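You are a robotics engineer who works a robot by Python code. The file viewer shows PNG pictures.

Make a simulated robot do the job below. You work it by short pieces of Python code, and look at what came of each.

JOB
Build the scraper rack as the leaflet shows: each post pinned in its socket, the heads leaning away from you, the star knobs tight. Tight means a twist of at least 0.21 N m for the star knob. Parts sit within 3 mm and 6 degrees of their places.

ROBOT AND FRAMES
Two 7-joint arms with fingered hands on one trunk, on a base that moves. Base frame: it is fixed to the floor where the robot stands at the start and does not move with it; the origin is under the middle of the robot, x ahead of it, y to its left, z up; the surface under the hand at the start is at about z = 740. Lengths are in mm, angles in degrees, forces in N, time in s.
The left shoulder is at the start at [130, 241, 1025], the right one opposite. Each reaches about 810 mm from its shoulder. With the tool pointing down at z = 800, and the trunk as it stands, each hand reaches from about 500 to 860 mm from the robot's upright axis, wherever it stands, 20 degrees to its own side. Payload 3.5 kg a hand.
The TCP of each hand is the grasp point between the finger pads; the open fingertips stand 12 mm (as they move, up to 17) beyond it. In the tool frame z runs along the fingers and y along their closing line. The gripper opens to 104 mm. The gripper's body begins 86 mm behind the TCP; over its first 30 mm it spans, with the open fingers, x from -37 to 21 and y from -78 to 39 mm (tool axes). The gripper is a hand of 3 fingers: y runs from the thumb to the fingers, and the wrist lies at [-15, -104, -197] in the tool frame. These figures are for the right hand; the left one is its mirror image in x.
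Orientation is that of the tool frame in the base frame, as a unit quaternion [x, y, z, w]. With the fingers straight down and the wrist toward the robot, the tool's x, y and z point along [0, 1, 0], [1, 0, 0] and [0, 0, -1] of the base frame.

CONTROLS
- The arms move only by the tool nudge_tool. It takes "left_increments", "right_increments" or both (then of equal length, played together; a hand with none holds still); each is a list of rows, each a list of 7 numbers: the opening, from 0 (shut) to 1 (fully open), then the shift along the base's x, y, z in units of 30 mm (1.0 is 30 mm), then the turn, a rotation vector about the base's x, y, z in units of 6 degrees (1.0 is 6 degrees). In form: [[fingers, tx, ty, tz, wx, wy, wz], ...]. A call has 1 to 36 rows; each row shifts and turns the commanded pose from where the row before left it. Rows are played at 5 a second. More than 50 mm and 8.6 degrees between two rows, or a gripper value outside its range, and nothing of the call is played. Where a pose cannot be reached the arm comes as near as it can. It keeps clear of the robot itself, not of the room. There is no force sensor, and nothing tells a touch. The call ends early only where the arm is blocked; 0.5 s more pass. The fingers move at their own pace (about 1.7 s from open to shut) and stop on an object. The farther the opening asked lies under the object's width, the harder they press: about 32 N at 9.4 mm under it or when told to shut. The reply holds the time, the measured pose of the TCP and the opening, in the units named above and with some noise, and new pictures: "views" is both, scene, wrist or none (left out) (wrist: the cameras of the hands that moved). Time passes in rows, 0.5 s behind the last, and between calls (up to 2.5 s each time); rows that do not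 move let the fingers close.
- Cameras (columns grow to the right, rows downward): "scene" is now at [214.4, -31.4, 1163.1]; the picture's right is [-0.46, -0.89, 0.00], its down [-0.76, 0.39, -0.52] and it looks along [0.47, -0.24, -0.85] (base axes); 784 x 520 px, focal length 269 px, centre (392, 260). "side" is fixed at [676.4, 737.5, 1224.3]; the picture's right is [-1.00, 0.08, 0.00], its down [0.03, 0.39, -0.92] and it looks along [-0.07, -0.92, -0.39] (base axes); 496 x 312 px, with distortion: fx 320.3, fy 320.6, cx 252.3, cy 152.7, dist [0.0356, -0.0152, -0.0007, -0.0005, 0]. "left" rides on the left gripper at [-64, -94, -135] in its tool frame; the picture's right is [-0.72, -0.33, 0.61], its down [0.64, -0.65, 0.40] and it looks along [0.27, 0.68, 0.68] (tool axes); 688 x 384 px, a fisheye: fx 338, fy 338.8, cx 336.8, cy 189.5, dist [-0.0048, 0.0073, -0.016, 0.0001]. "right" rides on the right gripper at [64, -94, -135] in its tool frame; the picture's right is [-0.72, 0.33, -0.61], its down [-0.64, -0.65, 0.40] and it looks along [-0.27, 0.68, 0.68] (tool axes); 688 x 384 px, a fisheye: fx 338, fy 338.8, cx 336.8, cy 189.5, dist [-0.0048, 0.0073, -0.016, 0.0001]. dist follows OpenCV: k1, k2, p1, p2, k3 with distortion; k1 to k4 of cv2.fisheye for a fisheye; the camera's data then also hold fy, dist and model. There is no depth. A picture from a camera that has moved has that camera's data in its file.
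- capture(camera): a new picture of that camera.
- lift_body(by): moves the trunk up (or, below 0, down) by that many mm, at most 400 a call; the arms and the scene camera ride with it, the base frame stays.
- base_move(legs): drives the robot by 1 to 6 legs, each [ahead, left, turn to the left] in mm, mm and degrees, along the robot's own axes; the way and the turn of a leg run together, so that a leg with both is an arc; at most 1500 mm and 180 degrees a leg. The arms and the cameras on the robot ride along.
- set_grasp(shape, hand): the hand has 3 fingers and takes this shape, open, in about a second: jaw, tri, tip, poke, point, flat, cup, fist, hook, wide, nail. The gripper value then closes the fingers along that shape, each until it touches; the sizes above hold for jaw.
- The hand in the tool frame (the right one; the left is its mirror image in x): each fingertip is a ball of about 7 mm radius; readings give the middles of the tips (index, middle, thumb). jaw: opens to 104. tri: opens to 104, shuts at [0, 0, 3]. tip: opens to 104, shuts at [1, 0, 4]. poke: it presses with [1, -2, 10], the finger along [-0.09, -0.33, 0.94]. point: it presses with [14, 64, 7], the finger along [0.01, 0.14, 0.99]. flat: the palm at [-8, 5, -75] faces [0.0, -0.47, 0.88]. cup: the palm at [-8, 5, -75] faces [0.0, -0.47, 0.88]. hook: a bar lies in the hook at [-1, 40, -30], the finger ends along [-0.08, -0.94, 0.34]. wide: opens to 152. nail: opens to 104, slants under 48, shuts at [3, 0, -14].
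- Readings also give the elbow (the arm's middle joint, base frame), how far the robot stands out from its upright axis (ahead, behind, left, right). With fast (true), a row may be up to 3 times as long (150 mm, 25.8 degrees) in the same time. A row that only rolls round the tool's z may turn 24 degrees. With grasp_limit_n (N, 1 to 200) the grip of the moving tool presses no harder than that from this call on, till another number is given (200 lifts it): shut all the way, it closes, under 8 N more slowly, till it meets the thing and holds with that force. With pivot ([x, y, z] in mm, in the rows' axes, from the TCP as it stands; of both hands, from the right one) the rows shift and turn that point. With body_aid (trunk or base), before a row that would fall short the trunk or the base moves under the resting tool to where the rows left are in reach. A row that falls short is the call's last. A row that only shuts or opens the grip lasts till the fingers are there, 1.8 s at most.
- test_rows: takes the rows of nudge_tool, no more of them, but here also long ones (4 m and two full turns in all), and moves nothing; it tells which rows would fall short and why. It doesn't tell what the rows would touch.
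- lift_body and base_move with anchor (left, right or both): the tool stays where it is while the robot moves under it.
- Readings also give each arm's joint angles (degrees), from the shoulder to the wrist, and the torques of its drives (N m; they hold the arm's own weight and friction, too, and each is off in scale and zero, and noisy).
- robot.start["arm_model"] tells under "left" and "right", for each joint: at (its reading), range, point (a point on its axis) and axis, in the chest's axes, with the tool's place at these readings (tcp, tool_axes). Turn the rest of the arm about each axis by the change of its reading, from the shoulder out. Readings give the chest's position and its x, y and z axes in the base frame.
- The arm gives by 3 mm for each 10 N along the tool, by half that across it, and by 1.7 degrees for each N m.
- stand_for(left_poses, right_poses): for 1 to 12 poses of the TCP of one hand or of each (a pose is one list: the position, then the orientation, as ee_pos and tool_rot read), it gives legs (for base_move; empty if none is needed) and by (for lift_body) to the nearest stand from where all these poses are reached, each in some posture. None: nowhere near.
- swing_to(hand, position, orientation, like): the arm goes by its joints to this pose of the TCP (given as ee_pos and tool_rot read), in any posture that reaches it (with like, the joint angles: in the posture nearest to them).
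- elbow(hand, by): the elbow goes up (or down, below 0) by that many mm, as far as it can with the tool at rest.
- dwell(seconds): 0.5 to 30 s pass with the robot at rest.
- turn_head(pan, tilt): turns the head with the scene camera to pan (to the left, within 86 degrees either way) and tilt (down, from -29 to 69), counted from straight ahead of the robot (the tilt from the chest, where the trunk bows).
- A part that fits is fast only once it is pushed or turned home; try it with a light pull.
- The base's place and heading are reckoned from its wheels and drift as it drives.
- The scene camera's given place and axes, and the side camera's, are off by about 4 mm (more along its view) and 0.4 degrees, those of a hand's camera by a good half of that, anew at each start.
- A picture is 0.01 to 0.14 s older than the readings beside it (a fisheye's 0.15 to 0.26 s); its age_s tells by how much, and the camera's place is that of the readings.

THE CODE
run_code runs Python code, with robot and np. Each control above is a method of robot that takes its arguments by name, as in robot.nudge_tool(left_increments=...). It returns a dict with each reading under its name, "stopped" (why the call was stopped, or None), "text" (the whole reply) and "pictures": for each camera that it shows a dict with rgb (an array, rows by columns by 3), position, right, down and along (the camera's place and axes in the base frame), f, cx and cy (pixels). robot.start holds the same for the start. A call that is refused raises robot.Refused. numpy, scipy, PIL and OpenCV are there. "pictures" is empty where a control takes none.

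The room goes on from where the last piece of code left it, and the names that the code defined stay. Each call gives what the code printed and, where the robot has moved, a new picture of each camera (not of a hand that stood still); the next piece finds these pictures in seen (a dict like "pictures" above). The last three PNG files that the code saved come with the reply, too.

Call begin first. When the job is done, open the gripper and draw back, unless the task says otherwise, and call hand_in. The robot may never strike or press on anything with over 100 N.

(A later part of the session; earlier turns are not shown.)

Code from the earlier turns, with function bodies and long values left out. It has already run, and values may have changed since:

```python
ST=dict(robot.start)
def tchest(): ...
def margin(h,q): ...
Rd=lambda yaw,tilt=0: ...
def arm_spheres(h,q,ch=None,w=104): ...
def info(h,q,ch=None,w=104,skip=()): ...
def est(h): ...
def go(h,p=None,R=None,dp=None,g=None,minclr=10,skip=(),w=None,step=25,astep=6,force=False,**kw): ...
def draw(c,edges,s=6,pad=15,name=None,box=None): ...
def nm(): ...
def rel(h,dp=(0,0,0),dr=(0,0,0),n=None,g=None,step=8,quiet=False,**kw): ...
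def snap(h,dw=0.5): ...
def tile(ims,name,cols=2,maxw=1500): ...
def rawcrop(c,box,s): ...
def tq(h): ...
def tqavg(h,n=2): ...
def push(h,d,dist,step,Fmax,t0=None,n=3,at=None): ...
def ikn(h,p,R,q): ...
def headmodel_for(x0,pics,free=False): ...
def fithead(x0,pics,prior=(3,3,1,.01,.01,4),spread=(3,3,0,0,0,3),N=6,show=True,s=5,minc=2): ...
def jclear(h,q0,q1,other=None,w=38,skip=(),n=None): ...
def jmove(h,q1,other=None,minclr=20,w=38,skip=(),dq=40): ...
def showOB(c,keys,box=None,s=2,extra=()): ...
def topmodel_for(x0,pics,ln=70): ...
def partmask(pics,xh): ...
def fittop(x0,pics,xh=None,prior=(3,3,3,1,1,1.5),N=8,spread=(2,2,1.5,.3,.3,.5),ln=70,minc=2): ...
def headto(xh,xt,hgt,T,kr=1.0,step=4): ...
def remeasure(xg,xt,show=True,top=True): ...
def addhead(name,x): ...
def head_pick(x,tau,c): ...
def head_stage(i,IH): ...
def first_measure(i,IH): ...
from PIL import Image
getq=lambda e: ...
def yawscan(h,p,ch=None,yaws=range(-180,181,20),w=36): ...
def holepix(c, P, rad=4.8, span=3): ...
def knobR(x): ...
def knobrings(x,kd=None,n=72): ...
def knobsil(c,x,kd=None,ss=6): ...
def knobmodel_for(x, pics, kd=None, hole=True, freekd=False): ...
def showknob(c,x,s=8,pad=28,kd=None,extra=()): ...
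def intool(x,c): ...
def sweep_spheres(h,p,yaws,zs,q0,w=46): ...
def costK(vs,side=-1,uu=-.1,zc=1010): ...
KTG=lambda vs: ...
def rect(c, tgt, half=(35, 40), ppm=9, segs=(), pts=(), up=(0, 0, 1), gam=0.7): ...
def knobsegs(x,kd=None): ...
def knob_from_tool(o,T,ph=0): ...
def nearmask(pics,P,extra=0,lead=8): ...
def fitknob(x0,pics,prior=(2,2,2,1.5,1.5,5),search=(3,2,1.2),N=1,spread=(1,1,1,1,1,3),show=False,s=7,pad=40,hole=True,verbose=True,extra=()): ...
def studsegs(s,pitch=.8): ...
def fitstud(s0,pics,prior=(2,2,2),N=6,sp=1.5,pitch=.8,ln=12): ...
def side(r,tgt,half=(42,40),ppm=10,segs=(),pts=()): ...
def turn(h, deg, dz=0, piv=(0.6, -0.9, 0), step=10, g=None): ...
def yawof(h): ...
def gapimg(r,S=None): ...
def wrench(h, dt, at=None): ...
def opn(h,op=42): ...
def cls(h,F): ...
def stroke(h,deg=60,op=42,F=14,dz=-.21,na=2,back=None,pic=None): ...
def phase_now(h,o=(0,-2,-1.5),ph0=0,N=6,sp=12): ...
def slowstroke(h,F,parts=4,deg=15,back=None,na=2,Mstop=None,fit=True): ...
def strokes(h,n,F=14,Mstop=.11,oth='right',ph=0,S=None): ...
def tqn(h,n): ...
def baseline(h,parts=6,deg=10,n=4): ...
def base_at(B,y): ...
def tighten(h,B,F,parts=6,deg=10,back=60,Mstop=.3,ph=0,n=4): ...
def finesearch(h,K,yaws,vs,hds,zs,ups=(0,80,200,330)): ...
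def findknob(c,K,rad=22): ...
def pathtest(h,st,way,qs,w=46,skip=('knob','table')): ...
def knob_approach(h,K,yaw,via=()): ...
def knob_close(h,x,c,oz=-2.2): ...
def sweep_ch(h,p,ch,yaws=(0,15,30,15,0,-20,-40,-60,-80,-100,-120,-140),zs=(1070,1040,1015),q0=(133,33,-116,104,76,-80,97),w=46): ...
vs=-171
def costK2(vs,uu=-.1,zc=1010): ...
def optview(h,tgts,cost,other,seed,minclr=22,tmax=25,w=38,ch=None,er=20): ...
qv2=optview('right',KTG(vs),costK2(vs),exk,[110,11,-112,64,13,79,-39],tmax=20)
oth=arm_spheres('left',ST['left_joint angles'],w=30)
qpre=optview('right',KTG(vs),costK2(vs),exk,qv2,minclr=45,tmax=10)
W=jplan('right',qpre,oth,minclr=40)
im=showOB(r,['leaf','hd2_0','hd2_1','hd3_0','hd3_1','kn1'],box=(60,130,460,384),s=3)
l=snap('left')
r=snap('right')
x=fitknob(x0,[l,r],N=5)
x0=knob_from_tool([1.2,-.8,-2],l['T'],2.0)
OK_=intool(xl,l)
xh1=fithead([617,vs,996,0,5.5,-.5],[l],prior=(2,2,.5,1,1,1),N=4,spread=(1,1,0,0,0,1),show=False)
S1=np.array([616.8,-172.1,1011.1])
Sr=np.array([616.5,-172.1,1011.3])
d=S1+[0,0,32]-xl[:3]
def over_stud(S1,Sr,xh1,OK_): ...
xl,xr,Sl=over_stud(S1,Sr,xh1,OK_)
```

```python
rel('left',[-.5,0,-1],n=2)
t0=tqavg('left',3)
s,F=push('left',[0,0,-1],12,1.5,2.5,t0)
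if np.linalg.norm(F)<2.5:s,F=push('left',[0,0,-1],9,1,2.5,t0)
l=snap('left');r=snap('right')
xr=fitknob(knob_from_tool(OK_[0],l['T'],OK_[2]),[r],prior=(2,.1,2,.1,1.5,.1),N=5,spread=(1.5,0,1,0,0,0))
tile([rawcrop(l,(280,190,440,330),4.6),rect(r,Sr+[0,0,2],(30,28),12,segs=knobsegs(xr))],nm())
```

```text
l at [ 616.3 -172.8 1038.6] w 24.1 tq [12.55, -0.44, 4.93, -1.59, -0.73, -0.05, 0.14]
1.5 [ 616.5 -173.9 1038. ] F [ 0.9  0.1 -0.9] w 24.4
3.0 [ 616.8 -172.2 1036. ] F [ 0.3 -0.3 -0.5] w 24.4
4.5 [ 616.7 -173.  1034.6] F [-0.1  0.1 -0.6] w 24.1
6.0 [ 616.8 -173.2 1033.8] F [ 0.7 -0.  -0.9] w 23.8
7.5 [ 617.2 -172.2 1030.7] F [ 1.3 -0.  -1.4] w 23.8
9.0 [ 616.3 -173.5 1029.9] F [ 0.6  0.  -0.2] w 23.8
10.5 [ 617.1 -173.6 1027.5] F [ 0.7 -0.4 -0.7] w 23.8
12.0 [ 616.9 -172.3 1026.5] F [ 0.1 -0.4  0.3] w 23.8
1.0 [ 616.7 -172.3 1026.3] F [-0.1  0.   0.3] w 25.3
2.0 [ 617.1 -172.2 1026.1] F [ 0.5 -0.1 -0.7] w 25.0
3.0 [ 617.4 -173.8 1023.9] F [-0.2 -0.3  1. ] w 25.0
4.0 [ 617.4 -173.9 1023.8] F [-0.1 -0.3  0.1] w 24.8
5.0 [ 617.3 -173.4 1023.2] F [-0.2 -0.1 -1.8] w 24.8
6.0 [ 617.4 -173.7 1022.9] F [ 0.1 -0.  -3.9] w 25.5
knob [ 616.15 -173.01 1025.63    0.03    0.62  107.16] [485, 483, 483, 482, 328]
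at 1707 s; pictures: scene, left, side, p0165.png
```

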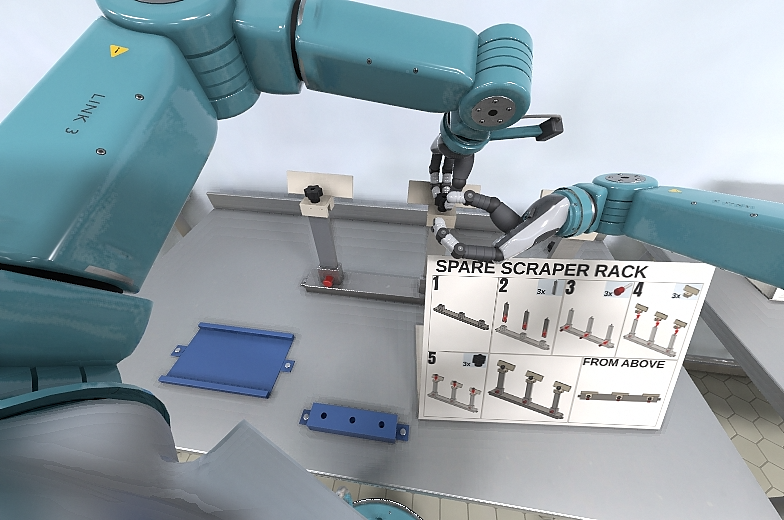

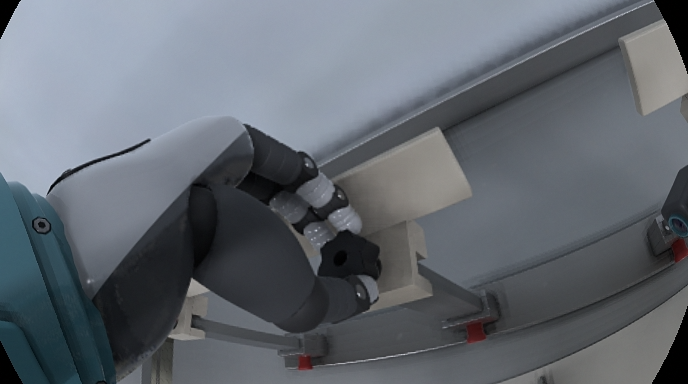

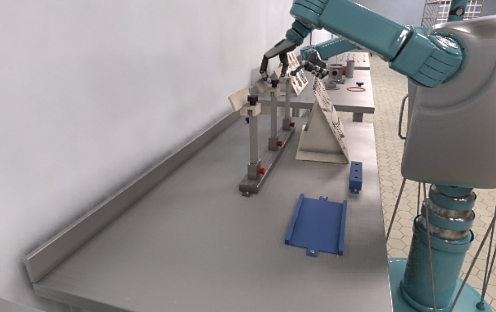

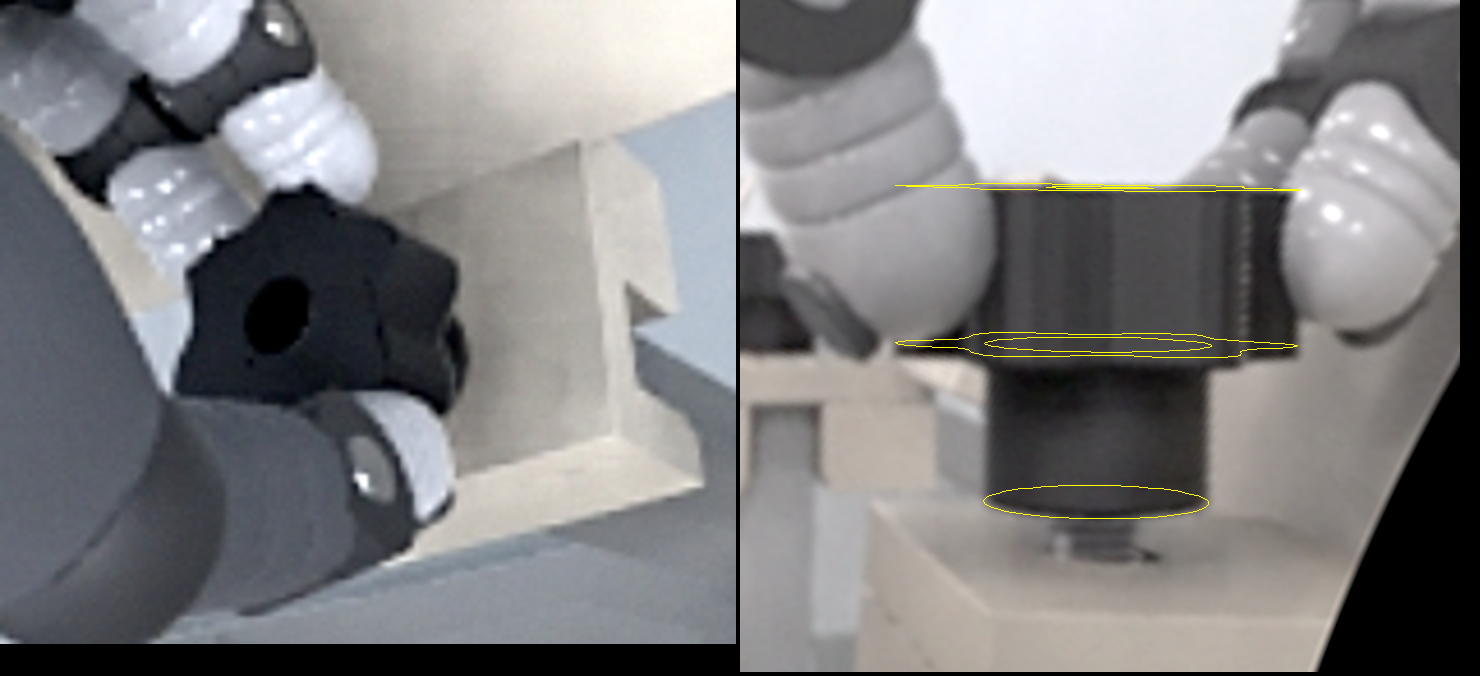

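```python
def start_thread(total=150):
    oth=arm_spheres('right',ST['right_joint angles'],w=38);q=np.array(ST['left_joint angles']);p=est('left')[0];y0=yawof('left');mn=1e9
    for y in np.linspace(y0,y0-total,12):
        q=ikn('left',p,Rd(y),q);A=arm_spheres('left',q,w=46);mn=min(mn,(np.linalg.norm(A[:,None,:3]-oth[None,:,:3],axis=2)-A[:,None,3]-oth[None,:,3]).min())
    print('end q',q.round(),'margin',margin('left',q),'to right arm',mn);assert margin('left',q)>6 and mn>15
    for k in range(3):
        turn('left',-total/3,-.2,step=5)
        print(round(yawof('left'),1),est('left')[0].round(1),ST['left_gripper_width'],ST['left_fingertips'],np.round(ST['left_joint angles']).tolist())
    ra=snap('right');ta=tqavg('left',2)
    s,F=push('left',[0,0,1],7,1,6.0,ta)
    rb=snap('right');tile([gapimg(ra),gapimg(rb)],nm());return s,F
s,F=start_thread(150)
```

```text
end q [110.  26. -87.  50. 129. -94. -79.] margin 20.53910091034244 to right arm 39.00594684648843
-30.2 [ 615.9 -173.3 1023.8] 24.1 [[-9.3, 18.0, 3.9], [9.1, 18.3, 3.4], [-1.4, -21.3, 3.1]] [127.0, 41.0, -107.0, 104.0, 78.0, -65.0, 59.0]
-80.3 [ 614.9 -173.8 1023.6] 25.1 [[-9.3, 18.0, 3.9], [9.7, 18.7, 4.2], [-1.0, -19.8, 2.0]] [116.0, 44.0, -94.0, 87.0, 110.0, -60.0, -17.0]
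-130.2 [ 613.4 -173.9 1024.1] 24.5 [[-9.3, 18.0, 3.9], [9.4, 18.8, 4.9], [-0.2, -21.4, 2.4]] [109.0, 27.0, -85.0, 53.0, 127.0, -94.0, -77.0]
1.0 [ 614.5 -172.8 1024. ] F [ 0.  -0.   0.3] w 24.2
2.0 [ 614.4 -173.  1024.3] F [-0.1  0.8  1.6] w 24.3
3.0 [ 614.6 -172.9 1024.4] F [-0.   0.   3.7] w 24.3
4.0 [ 615.1 -172.9 1023.8] F [0.2 0.5 6.9] w 24.1
at 1720 s; pictures: scene, left, side, p0166.png
```

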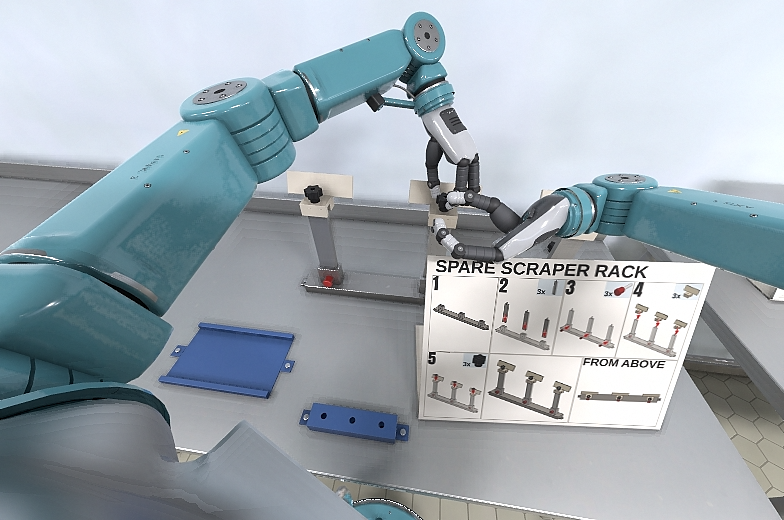

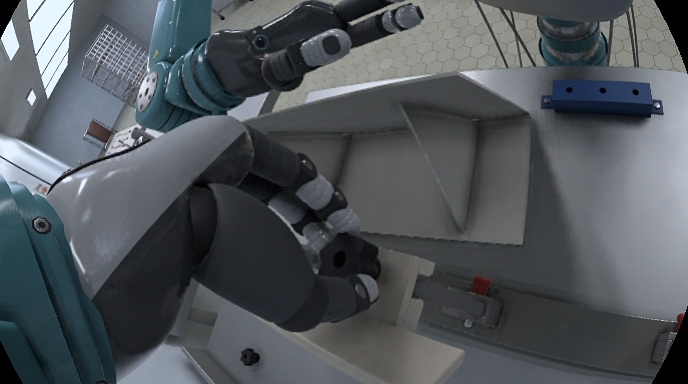

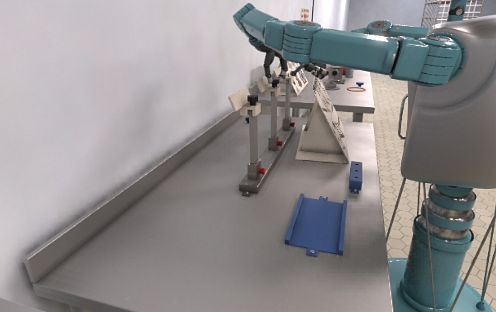

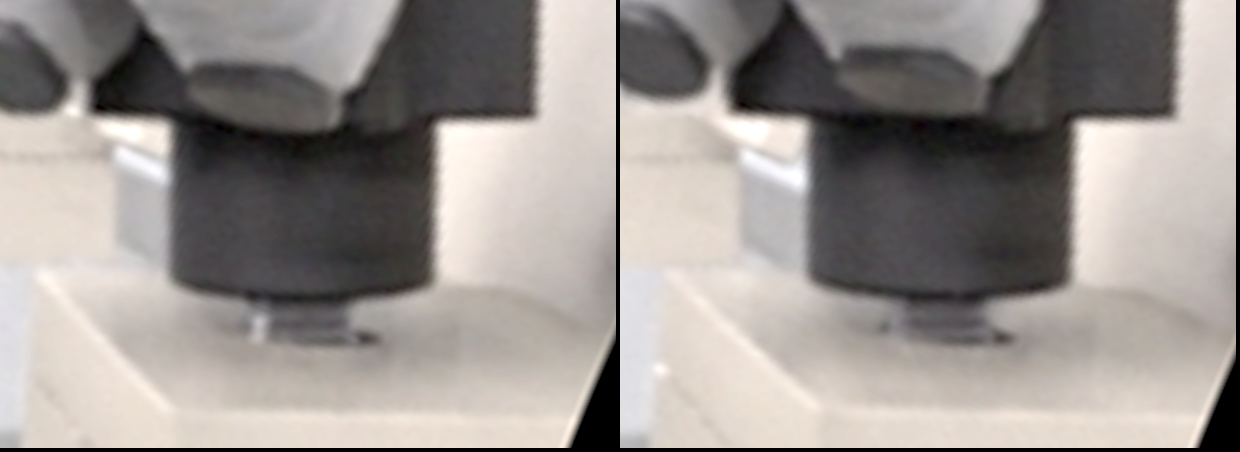

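```python
def run_strokes(h,n,ztop,F=14,Mstop=.1,oth='right',ph=0,every=2):
    ims=[];Ms=[]
    for k in range(n):
        deg=60
        if ph<-16:deg=-ph
        elif ph>9:deg=60-ph
        e=stroke(h,deg=deg,F=F,dz=0,pic=oth if k%every==every-1 else None);ztop-=deg/360*1.25
        if 'pic' in e:ims.append(gapimg(e['pic']))
        p=est(h)[0];it,x,c=phase_now(h,o=(0,-2,p[2]-ztop),N=5);ph=it[2];o=it[0]
        d=c['T'][1]@np.r_[o[0],o[1]+1.8,0]*.5;d[2]=(ztop-2.4-p[2])*.7;d=np.clip(d,-1.5,1.5)
        print('     deg',round(deg),'o',o.round(1),'phase',round(ph,1),'ztop',round(ztop,1),'corr',d.round(1))
        assert np.abs(o[:2]).max()<6.5
        if np.linalg.norm(d)>.7:rel(h,d,n=1,quiet=True)
        if -e['M']>Mstop:break
    if 'pic' not in e and oth:ims.append(gapimg(snap(oth)))
    tile(ims+[showknob(c,x,s=5,pad=40)],nm(),cols=3);return ph,ztop
rel('left',[1,0,-2.5],n=2);turn('left',-4.5,0,step=5);opn('left');LOG=[]
ph,ztop=run_strokes('left',10,1025.1)
```

```text
l at [ 614.8 -172.7 1024.6] w 24.7 tq [14.53, -0.82, 4.14, 0.37, 0.55, 0.13, 0.09]
1 1733 w 24.3 [ 616.9 -173.3 1024. ] -134.4 F [ 0.4 -0.   0.1] M 0.019 dq7 0.0 [[-7.4, 18.1], [9.0, 19.2], [-0.2, -20.9]] [107, 24, -82, 46, 125, -99, -83]
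     deg 60 o [ 0.1 -2.5 -0.9] phase -0.7 ztop 1024.9 corr [ 0.3  0.2 -0.9]
2 1744 w 23.7 [ 616.6 -172.4 1022.5] -134.5 F [0.7 0.1 0.5] M -0.01 dq7 -0.027 [[-8.6, 16.0], [8.3, 18.0], [0.2, -21.7]] [107, 24, -82, 47, 124, -98, -83]
     deg 60 o [ 0.7 -3.2 -2.2] phase -1.0 ztop 1024.7 corr [ 0.7  0.3 -0.1]
3 1754 w 22.9 [ 617.8 -172.4 1022.8] -134.3 F [-0.1 -0.4 -1.3] M 0.043 dq7 0.017 [[-9.2, 17.9], [7.2, 17.7], [-0.6, -21.3]] [107, 24, -83, 46, 125, -98, -83]
     deg 60 o [-0.2 -1.7 -2.4] phase -2.5 ztop 1024.5 corr [-0.1  0.  -0.2]
4 1765 w 22.5 [ 615.5 -171.4 1022. ] -134.6 F [ 2.6 -0.6  1.8] M -0.029 dq7 -0.1 [[-9.0, 14.7], [8.9, 16.6], [0.0, -22.8]] [106, 24, -82, 46, 124, -98, -84]
     deg 60 o [-0.1 -1.9 -2.5] phase -3.0 ztop 1024.3 corr [ 0.   0.1 -0. ]
5 1775 w 22.3 [ 616.4 -172.4 1021.5] -134.7 F [ 2.6 -0.1 -0. ] M -0.004 dq7 -0.09 [[-8.3, 15.0], [9.4, 16.1], [0.6, -22.8]] [105, 23, -81, 45, 123, -99, -84]
     deg 60 o [ 0.  -2.4 -2. ] phase -10.2 ztop 1024.1 corr [ 0.2  0.2 -0.3]
6 1786 w 20.6 [ 616.6 -172.4 1022.4] -134.6 F [2.8 0.1 2.7] M -0.03 dq7 -0.087 [[-9.8, 14.6], [9.2, 15.7], [-0.1, -23.3]] [104, 23, -81, 45, 123, -99, -84]
     deg 60 o [ 0.2 -2.2 -1. ] phase -11.8 ztop 1023.9 corr [ 0.2  0.1 -1. ]
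7 1797 w 24.2 [ 616.9 -172.2 1021.6] -134.5 F [ 1.1 -0.2 -0.2] M -0.005 dq7 -0.033 [[-9.0, 16.3], [8.8, 17.1], [-0.3, -22.0]] [106, 23, -84, 45, 125, -98, -85]
     deg 60 o [ 0.2 -1.8 -2.1] phase -13.8 ztop 1023.6 corr [ 0.1 -0.1 -0.1]
8 1808 w 23.3 [ 616.8 -173.2 1021.7] -134.5 F [ 1.9 -0.7 -0.2] M -0.021 dq7 -0.09 [[-9.9, 14.8], [8.2, 16.3], [0.2, -23.0]] [106, 23, -83, 46, 124, -98, -84]
     deg 60 o [-0.8 -3.  -2.1] phase -14.9 ztop 1023.4 corr [ 0.1  0.7 -0.3]
9 1818 w 23.3 [ 617.4 -171.8 1021.1] -134.4 F [ 0.1  0.6 -0.5] M -0.009 dq7 -0.003 [[-8.5, 17.0], [9.6, 17.1], [0.3, -22.0]] [107, 24, -84, 46, 126, -98, -84]
     deg 60 o [-0.1 -1.  -1.6] phase -17.5 ztop 1023.2 corr [-0.3 -0.2 -0.4]
10 1826 w 25.1 [ 617.6 -172.7 1020.9] -134.8 F [ 0.2 -0.4  1.9] M -0.017 dq7 -0.003 [[-9.4, 18.8], [7.9, 19.1], [-0.9, -21.3]] [106, 23, -84, 45, 125, -98, -84]
     deg 18 o [-0.7 -1.1 -0.9] phase 0.5 ztop 1023.2 corr [-0.5 -0.  -0.8]
at 1827 s; pictures: scene, left, side, p0167.png
```

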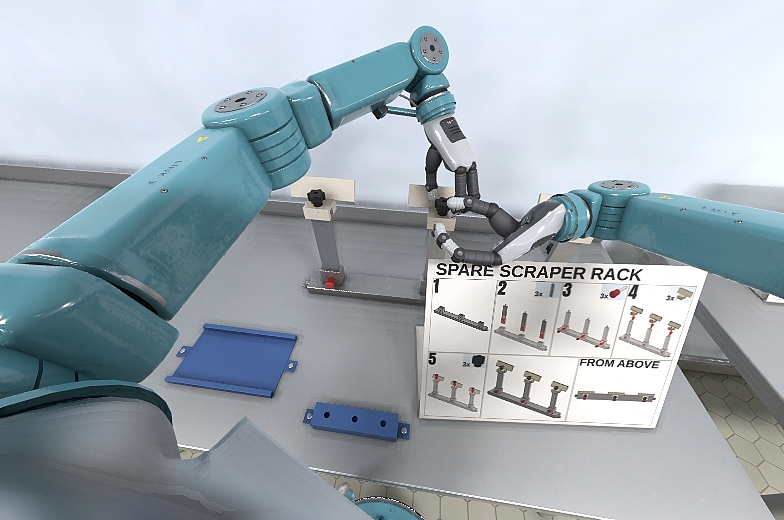

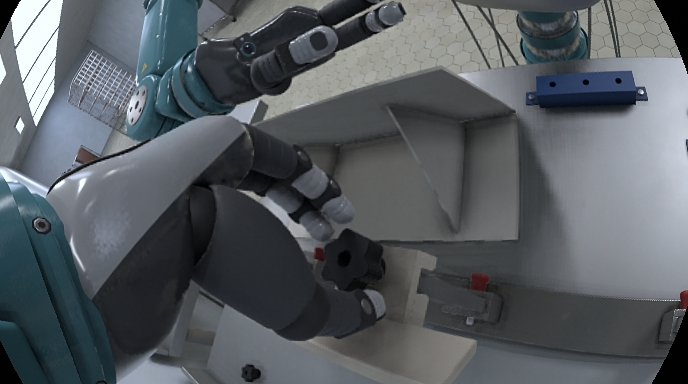

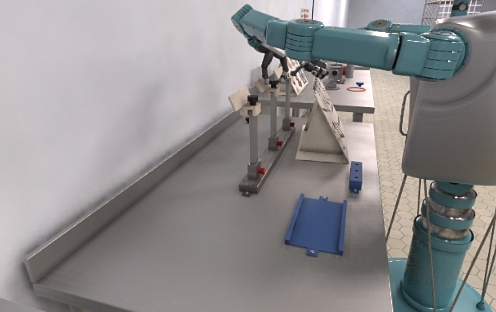

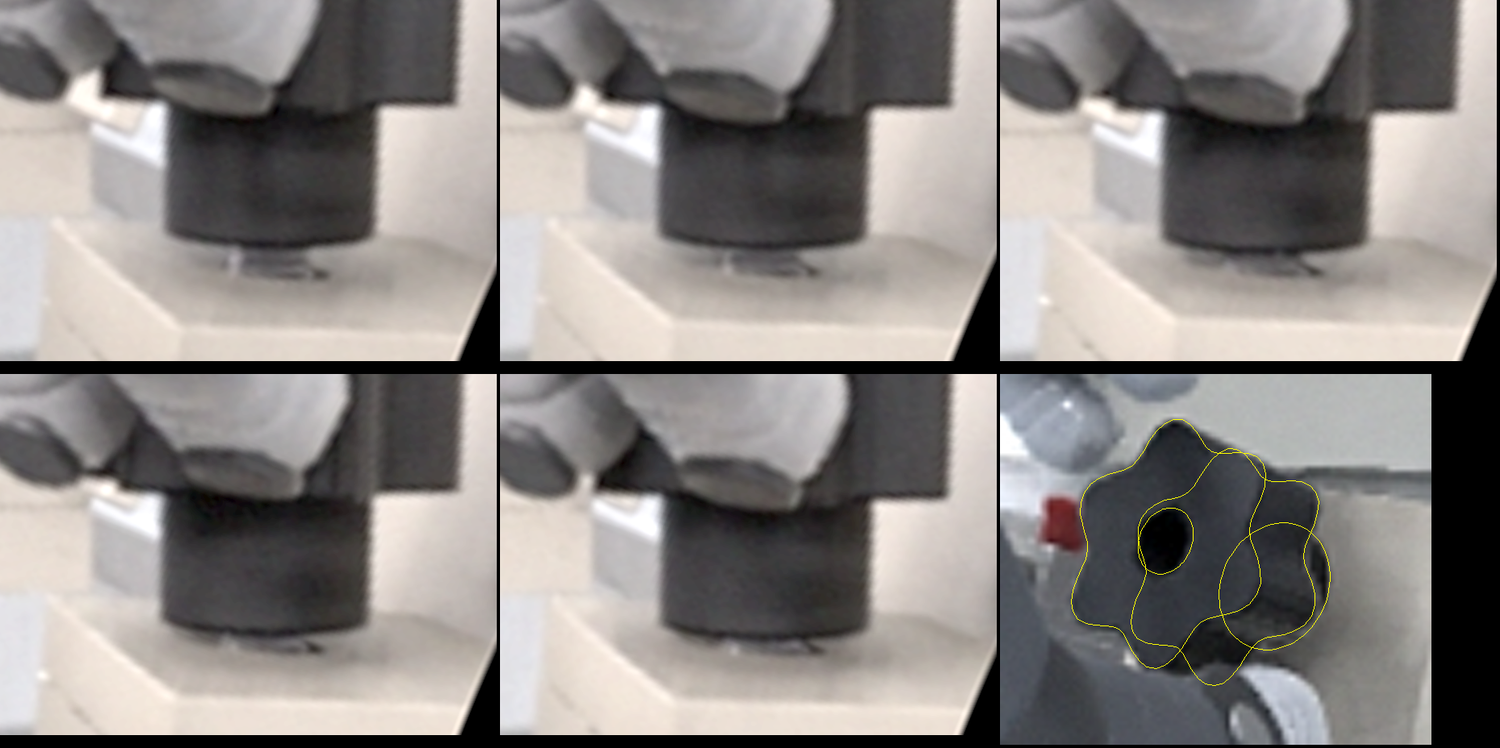

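```python
print(tchest()[0],info('right',ST['right_joint angles'],w=38))
ph,ztop=run_strokes('left',14,ztop,ph=ph,Mstop=.085)
```

```text
[  75.41 -131.21 1142.  ] q=[107, 8, -114, 61, 16, 79, -43] m=30 hand=(29.1, 'leaf', 21) arm=(35.4, 'leaf', 14) self=106 el=[ 277. -488. 1159.]
11 1837 w 23.3 [ 617.1 -172.9 1019.9] -134.5 F [ 1.1 -0.2  0.4] M 0.039 dq7 0.0 [[-8.8, 16.0], [9.6, 15.7], [0.3, -22.8]] [107, 24, -85, 47, 126, -98, -84]
     deg 60 o [ 0.3 -2.  -2.9] phase -0.0 ztop 1023.0 corr [ 0.2 -0.1  0.5]
12 1848 w 23.5 [ 615.5 -171.2 1020.8] -134.7 F [ 1.8 -0.   0.2] M -0.036 dq7 -0.083 [[-8.5, 14.9], [9.4, 18.2], [-0.1, -22.2]] [108, 24, -85, 47, 127, -97, -84]
     deg 60 o [ 0.7 -2.  -2. ] phase -0.9 ztop 1022.7 corr [ 0.3 -0.2 -0.3]
13 1858 w 24.6 [ 617.4 -172.3 1020. ] -134.4 F [ 0.9 -0.4  0.3] M 0.01 dq7 -0.023 [[-8.4, 17.8], [8.1, 18.4], [-0.1, -21.0]] [107, 24, -85, 47, 126, -97, -84]
     deg 60 o [-0.4 -2.3 -2.7] phase 0.1 ztop 1022.5 corr [ 0.   0.3 -0.2]
14 1868 w 22.7 [ 617.3 -172.1 1020.6] -134.5 F [ 1.4 -0.6  0. ] M -0.031 dq7 -0.077 [[-8.7, 15.1], [8.7, 17.0], [0.0, -22.5]] [107, 24, -85, 46, 126, -98, -84]
     deg 60 o [-0.1 -1.8 -2.2] phase -3.4 ztop 1022.3 corr [-0.   0.1 -0.3]
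15 1879 w 22.7 [ 617.5 -171.5 1020. ] -134.4 F [0.2 0.3 0.2] M 0.002 dq7 0.0 [[-10.1, 17.8], [7.5, 17.2], [-0.2, -20.6]] [110, 24, -88, 47, 129, -97, -83]
     deg 60 o [-0.7 -1.  -1.8] phase -5.5 ztop 1022.1 corr [-0.5 -0.  -0.2]
16 1889 w 24.7 [ 616.8 -173.1 1020. ] -134.4 F [0.3 0.5 0.4] M -0.002 dq7 0.003 [[-9.6, 16.6], [9.6, 16.2], [-0.2, -22.4]] [109, 24, -86, 47, 128, -97, -83]
     deg 60 o [-0.3 -2.3 -2.4] phase -9.8 ztop 1021.9 corr [ 0.1  0.3 -0.3]
17 1899 w 22.6 [ 617.7 -172.9 1019.3] -134.7 F [0.7 0.2 0.3] M -0.041 dq7 -0.053 [[-9.4, 17.5], [10.6, 17.3], [0.1, -20.4]] [109, 24, -87, 47, 128, -97, -84]
     deg 60 o [-0.4 -1.3 -1.8] phase -12.8 ztop 1021.7 corr [-0.3 -0.   0.1]
18 1910 w 22.5 [ 617.4 -173.2 1019.3] -134.6 F [ 0.5 -0.6 -0.3] M -0.005 dq7 -0.03 [[-8.8, 16.0], [9.8, 18.3], [-0.2, -20.3]] [108, 24, -87, 46, 128, -97, -84]
     deg 60 o [-0.3 -1.7 -2.2] phase -15.3 ztop 1021.5 corr [-0.1  0.1 -0.1]
19 1920 w 21.2 [ 617.1 -172.1 1019.8] -134.7 F [-0.1 -0.2  0. ] M -0.008 dq7 -0.003 [[-8.1, 17.3], [7.6, 18.1], [-1.6, -20.2]] [109, 24, -87, 47, 128, -97, -84]
     deg 60 o [-0.9 -1.4 -2.3] phase -16.9 ztop 1021.3 corr [-0.5  0.2 -0.6]
20 1929 w 22.7 [ 617.6 -172.5 1018.3] -134.5 F [ 0.3 -0.1 -0.2] M 0.016 dq7 0.0 [[-9.7, 18.3], [8.8, 19.4], [0.9, -21.3]] [109, 24, -88, 47, 129, -97, -84]
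     deg 17 o [-0.7 -0.3 -1.6] phase 1.1 ztop 1021.2 corr [-0.8 -0.3  0.3]
21 1940 w 21.4 [ 616.3 -172.  1019.4] -134.6 F [ 1.  -0.4  0.5] M -0.025 dq7 -0.05 [[-9.1, 15.6], [8.9, 18.0], [-0.4, -21.4]] [110, 25, -88, 48, 130, -97, -83]
     deg 60 o [ 0.6 -2.3 -1.1] phase -1.2 ztop 1021.0 corr [ 0.4 -0.  -0.6]
22 1950 w 21.3 [ 616.7 -173.  1020.6] -134.6 F [ 0.7 -0.6  0.3] M 0.002 dq7 -0.027 [[-7.9, 15.1], [9.8, 18.7], [0.1, -20.7]] [111, 24, -90, 48, 131, -96, -84]
     deg 60 o [ 0.1 -2.  -0.4] phase -1.5 ztop 1020.8 corr [ 0.1  0.  -1.5]
23 1961 w 22.1 [ 617.  -172.2 1017.7] -134.7 F [ 0.2 -0.3 -0.5] M -0.009 dq7 -0.017 [[-8.8, 17.5], [8.4, 19.3], [0.8, -19.8]] [110, 24, -89, 48, 130, -96, -84]
     deg 60 o [-0.3 -1.7 -2.4] phase -0.6 ztop 1020.6 corr [-0.1  0.1  0.3]
24 1972 w 21.2 [ 616.2 -171.5 1017.8] -134.3 F [ 0.6 -0.4 -0.5] M -0.116 dq7 -0.117 [[-8.6, 18.6], [9.1, 19.0], [-1.1, -20.2]] [111, 25, -90, 48, 131, -96, -84]
     deg 60 o [-1.3  0.  -2.5] phase -11.8 ztop 1020.4 corr [-1.1 -0.2  0.2]
at 1973 s; pictures: scene, side, p0168.png
```

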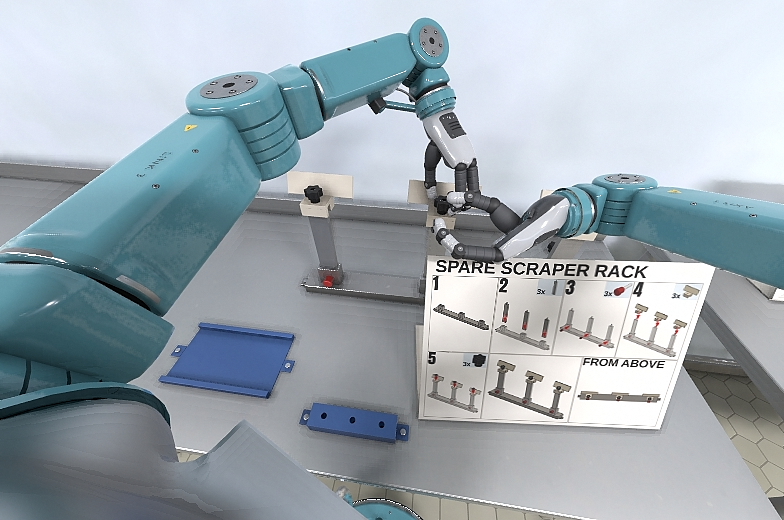

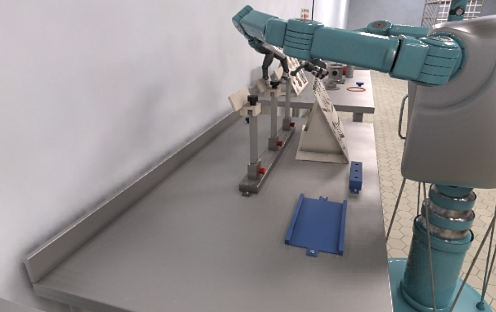

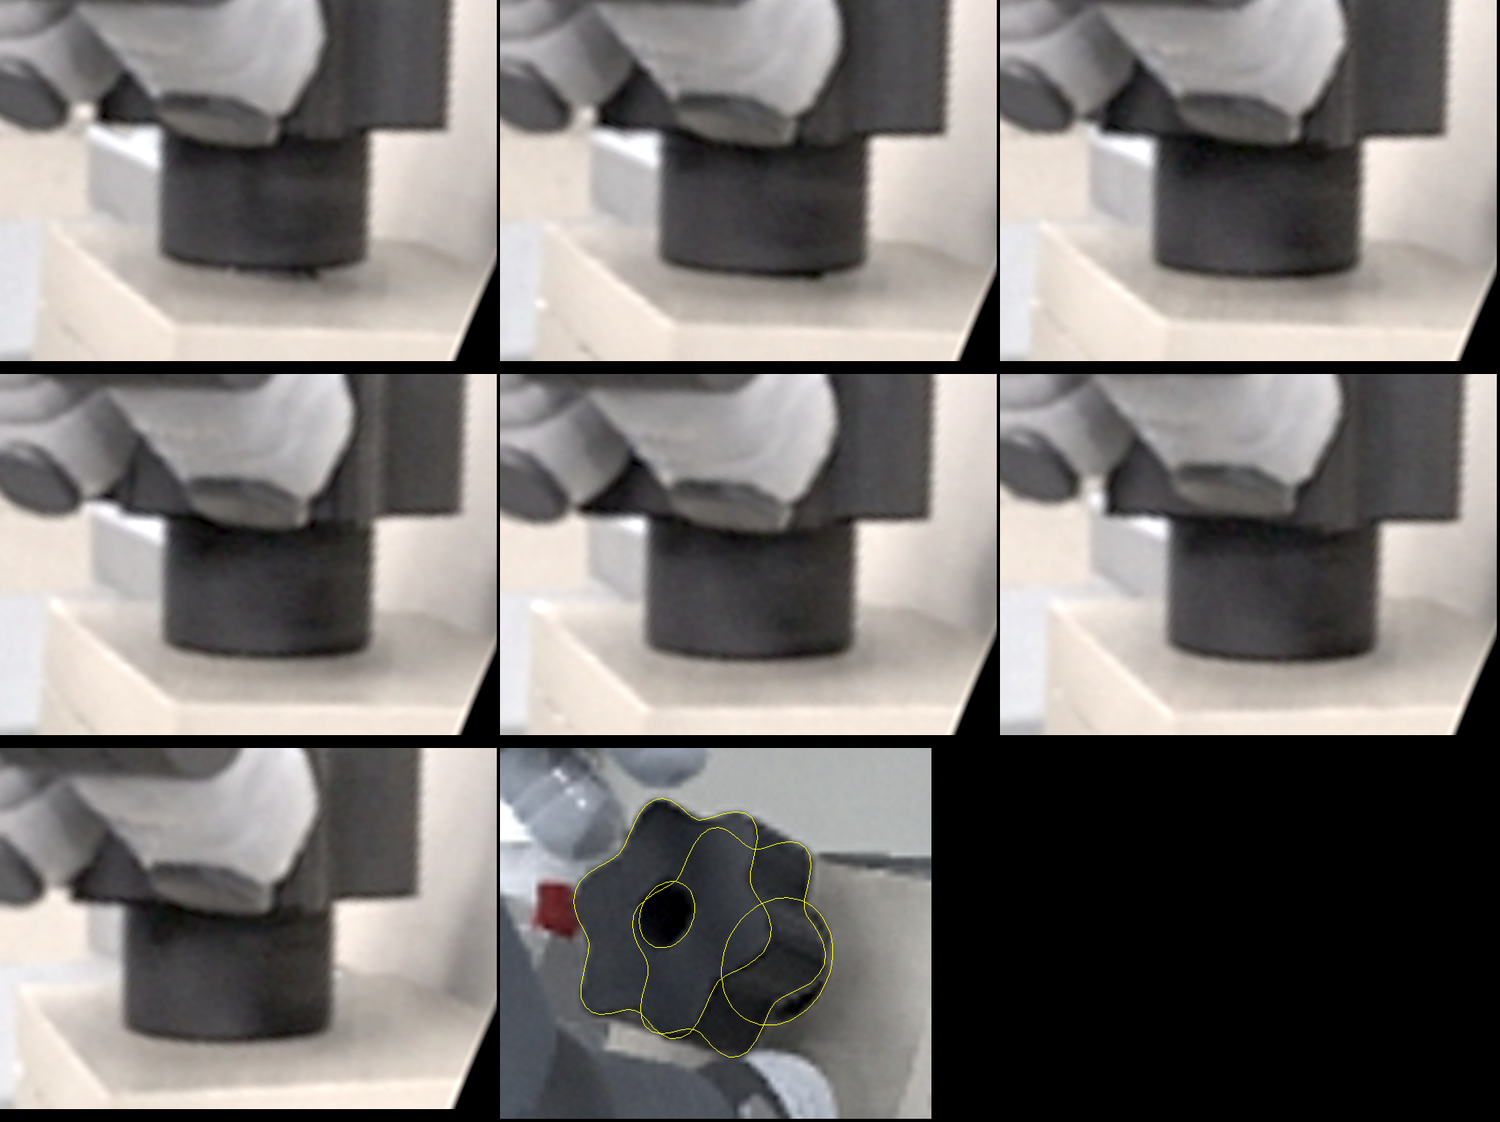

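```python
B2=baseline('left')
tighten('left',B2,25,parts=2,deg=8,back=16)
tighten('left',B2,25,parts=7,deg=7.5,back=60,Mstop=.31)
```

```text
open -118.8 [-1.8 -1.2 -2.7] phase 3.7 knobyaw 27.4
0 -118.8 M -0.032 F [ 0.1 -0.1  0.2] o [-2.  -0.3 -2.1] phase 4.5 knobyaw 26.7 w 23.1 [[-9.0, 17.9], [9.0, 17.7], [-0.1, -20.4]]
1 -126.3 M -0.082 F [-0.6  0.6 -0. ] o [-1.1 -0.7 -1.2] phase 11.1 knobyaw 12.6 w 21.3 [[-9.3, 17.6], [7.5, 16.6], [-0.9, -20.2]]
2 -134.5 M -0.169 F [-1.   0.5 -0.1] o [-1.9 -0.7 -1.2] phase 6.0 knobyaw 9.4 w 21.0 [[-9.3, 17.6], [8.6, 15.4], [-0.9, -20.2]]
on release: M -0.169 F [-0.9  0.5 -0. ] [-0.2  -0.39  0.05  0.18  0.08 -0.32 -0.1 ]
after: phase -5.5 knobyaw 20.7 o [-2.5 -0.6 -2.5]
open -74.6 [-2.3 -2.1 -1.7] phase -6.1 knobyaw 21.5
0 -74.6 M 0.014 F [-0.1 -0.   0.6] o [-2.4 -0.6 -1.8] phase -6.5 knobyaw 21.9 w 22.3 [[-9.2, 17.6], [7.1, 16.2], [0.2, -21.1]]
1 -81.9 M -0.053 F [ 0.4 -0.6  0. ] o [-2.9 -0.7 -2.2] phase -12.5 knobyaw 20.5 w 20.5 [[-9.2, 17.6], [9.3, 16.2], [-1.3, -20.0]]
2 -89.2 M -0.194 F [ 0.5 -0.1  0.3] o [-2.7 -0.1 -1.4] phase -14.0 knobyaw 14.8 w 20.5 [[-9.2, 17.6], [9.3, 16.2], [-1.3, -20.0]]
3 -96.7 M -0.212 F [ 0.3 -0.2  0.2] o [-2.8 -0.8 -2.3] phase -12.6 knobyaw 5.9 w 20.3 [[-9.2, 17.6], [9.3, 16.2], [0.7, -20.4]]
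4 -104.0 M -0.246 F [0.4 0.  0.2] o [-2.5  0.1 -1.1] phase -16.2 knobyaw 2.2 w 20.3 [[-9.2, 17.6], [9.3, 16.2], [0.2, -20.3]]
5 -111.6 M -0.247 F [-1.9  0.6 -0.2] o [-3.4 -0.5 -2. ] phase -18.4 knobyaw 56.9 w 20.8 [[-8.3, 18.2], [8.0, 15.1], [-0.6, -19.5]]
6 -119.0 M -0.274 F [-0.6  0.2  2.5] o [-3.6 -0.7 -2.4] phase -17.3 knobyaw 48.3 w 20.5 [[-9.2, 18.2], [9.1, 15.8], [-0.7, -20.4]]
7 -127.2 M -0.074 F [ 1.  10.7 -1.5] o [ 1.5 -1.  -2.2] phase 29.4 knobyaw 53.4 w 0.3 [[-10.6, 7.9], [9.9, 8.8], [5.5, 5.6]]
on release: M -0.115 F [ 1.  13.8 -1.7] [-1.11  5.7  -2.87 -1.47 -1.98 -2.36  0.02]
after: phase -23.1 knobyaw 46.0 o [ 1.  -3.1 -1.4]
at 2050 s; pictures: scene, side, p0169.png, p0170.png
```

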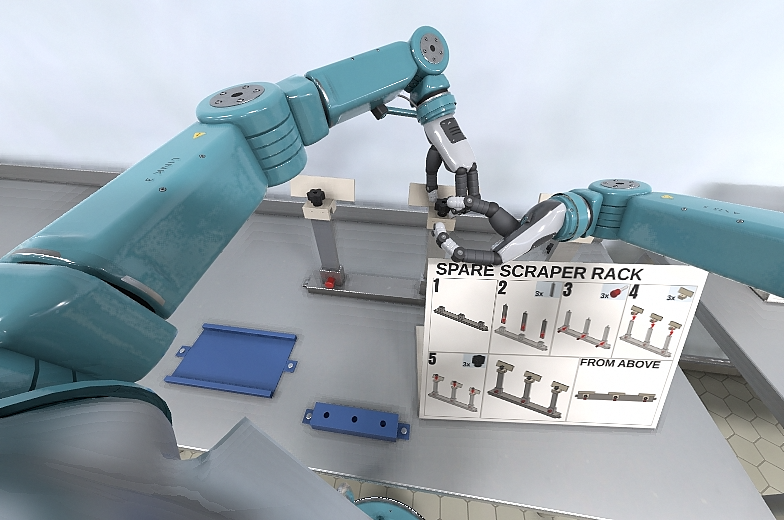

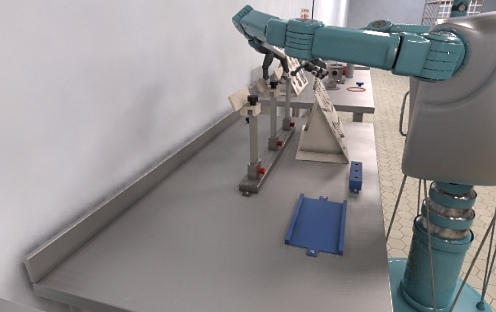

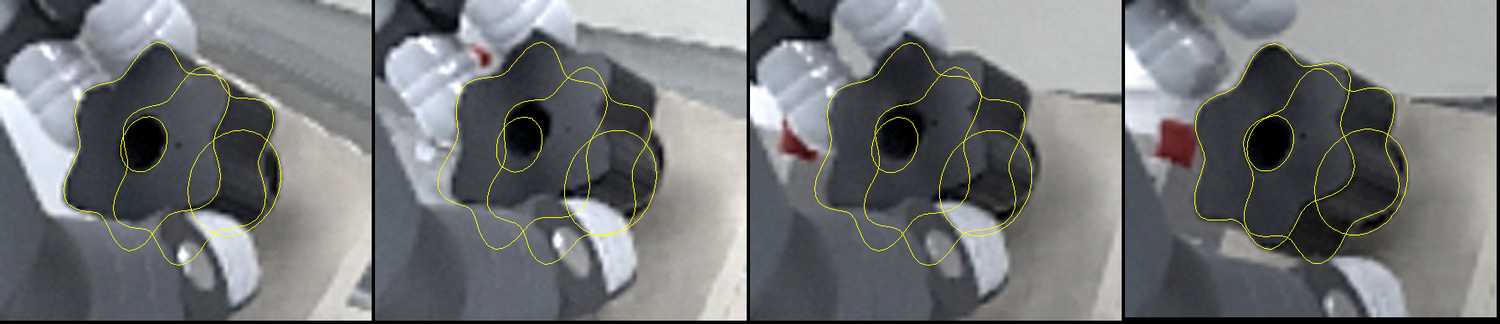

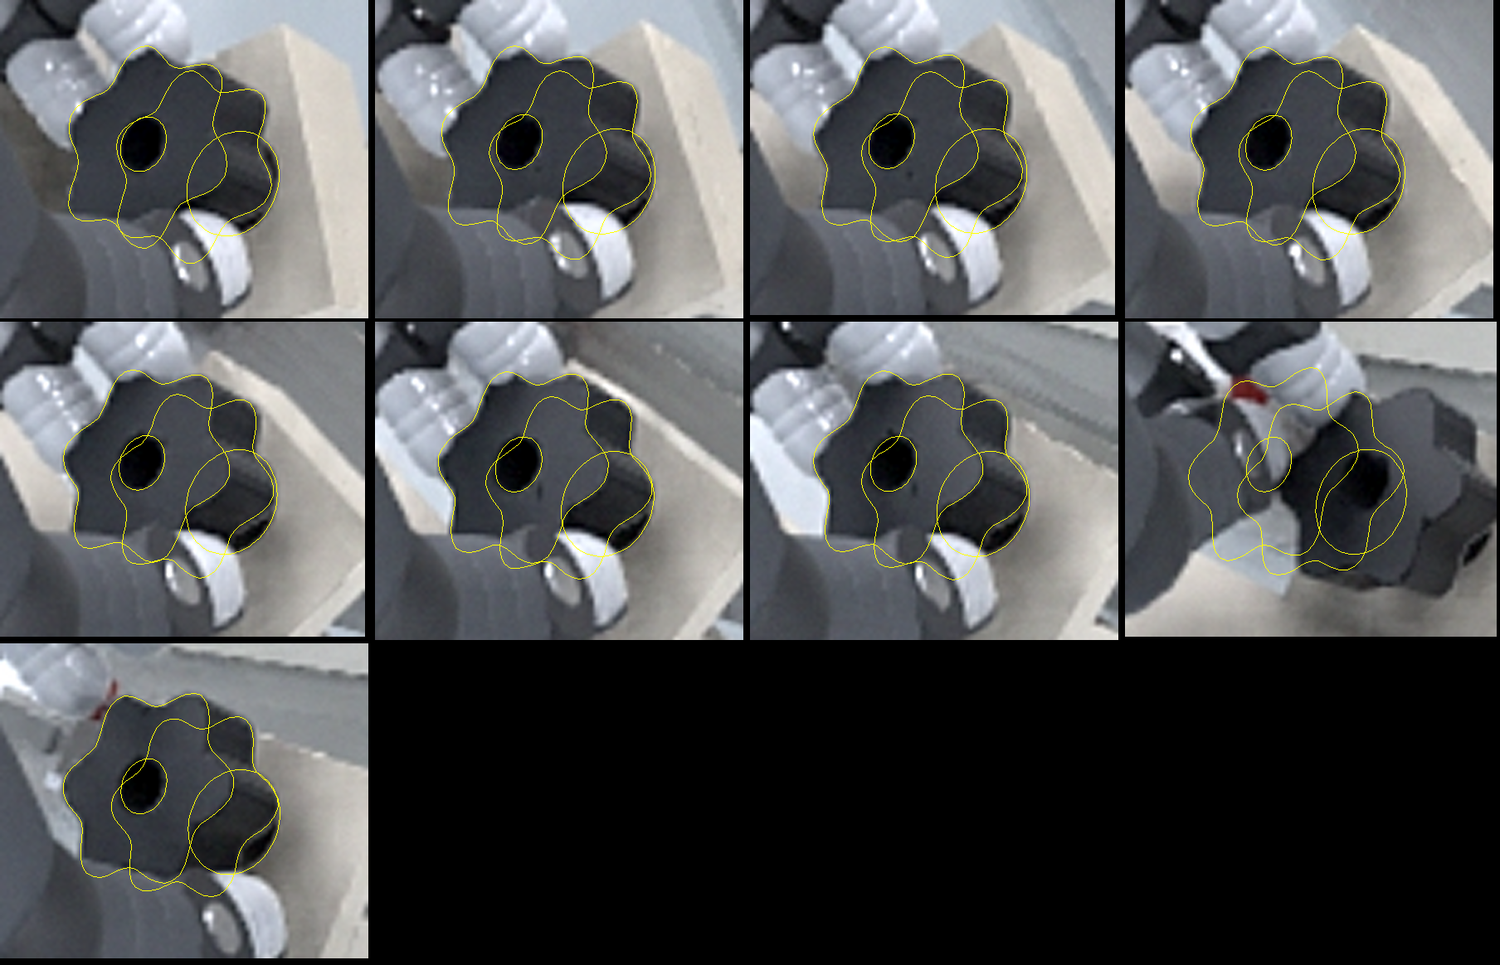

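```python
def tighten2(h,B,F,back,parts,deg=4,Mstop=.33,n=3,ox=.7,ztop=1020.2):
    turn(h,back+4,0,step=7.5);turn(h,-4,0,step=3);ims=[]
    for k in range(2):
        p=est(h)[0];it,x,c=phase_now(h,o=(0,-2,p[2]-ztop),N=6);o=it[0];ph=it[2];y0=x[5]
        d=c['T'][1]@np.r_[o[0]-ox,o[1]+1.5,0];d[2]=(ztop-2.6-p[2])*.7
        print('open',round(yawof(h),1),o.round(1),'phase',round(ph,1),'knobyaw',round(x[5]%60,1),'corr',d.round(1))
        if np.linalg.norm(d)<.9:break
        rel(h,np.clip(d,-3,3),n=2,quiet=True)
    cls(h,F);done=0
    for k in range(parts+1):
        if k:turn(h,-deg,0,step=2);done+=deg
        t=tqn(h,n);Fv,M=wrench(h,t-base_at(B,yawof(h)))
        it,x,c=phase_now(h,o=o,ph0=ph,sp=4,N=6);ph=it[2];o=it[0];ims.append(showknob(c,x,s=4,pad=42));eff=ph+o[0]*2.9
        print(k,round(yawof(h),1),'M',round(M,3),'F',Fv.round(1),'o',o.round(1),'phase',round(ph,1),'thumb',round(eff,1),'knobyaw',round(x[5]%60,1),'w',ST[h+'_gripper_width'])
        if -M>Mstop or eff<-21 or ST[h+'_gripper_width']<17:break
    t=np.mean([t,tqn(h,n)],0);opn(h);tf=tqn(h,2*n);Fv,M=wrench(h,t-tf);print('on release: M',round(M,3),'F',Fv.round(1))
    it,x,c=phase_now(h,ph0=ph);print('after: phase',round(it[2],1),'knobyaw',round(x[5]%60,1),'o',it[0].round(1),'hand yaw',round(yawof(h),1));ims.append(showknob(c,x,s=4,pad=42))
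    tile(ims,nm(),cols=4);return it[2]
print(yawof('left'))
ph=tighten2('left',B2,28,back=33,parts=7)
```

```text
-134.60475291035408
open -101.7 [ 1.4 -2.6 -2. ] phase 2.7 knobyaw 45.6 corr [ 0.9  1.  -1.3]
open -101.6 [-0.1 -0.8 -3.2] phase 3.1 knobyaw 45.3 corr [-0.9 -0.5 -0.3]
0 -101.6 M -0.014 F [ 0.1 -0.2  0.4] o [ 1.3 -0.3 -4.6] phase 2.7 thumb 6.5 knobyaw 45.7 w 22.0
1 -105.5 M -0.062 F [ 0.2 -0.3  2.4] o [ 1.4 -0.5 -4.6] phase -0.1 thumb 4.1 knobyaw 44.6 w 21.5
2 -109.5 M -0.23 F [ 0.7 -0.7  3. ] o [ 1.1 -0.5 -4.5] phase -4.0 thumb -0.6 knobyaw 44.5 w 21.6
3 -113.1 M -0.307 F [ 1.5 -0.4  3.1] o [ 1.7 -0.5 -4.6] phase -7.0 thumb -2.0 knobyaw 43.9 w 21.2
4 -117.0 M -0.354 F [ 1.6 -0.7  2.7] o [ 2.1 -0.5 -4.5] phase -7.1 thumb -1.1 knobyaw 40.1 w 21.2
on release: M -0.34 F [ 1.8 -0.8  2.9]
after: phase -7.7 knobyaw 40.1 o [ 1.8 -2.  -2.9] hand yaw -117.7
at 2074 s; pictures: scene, left, side, p0171.png
```

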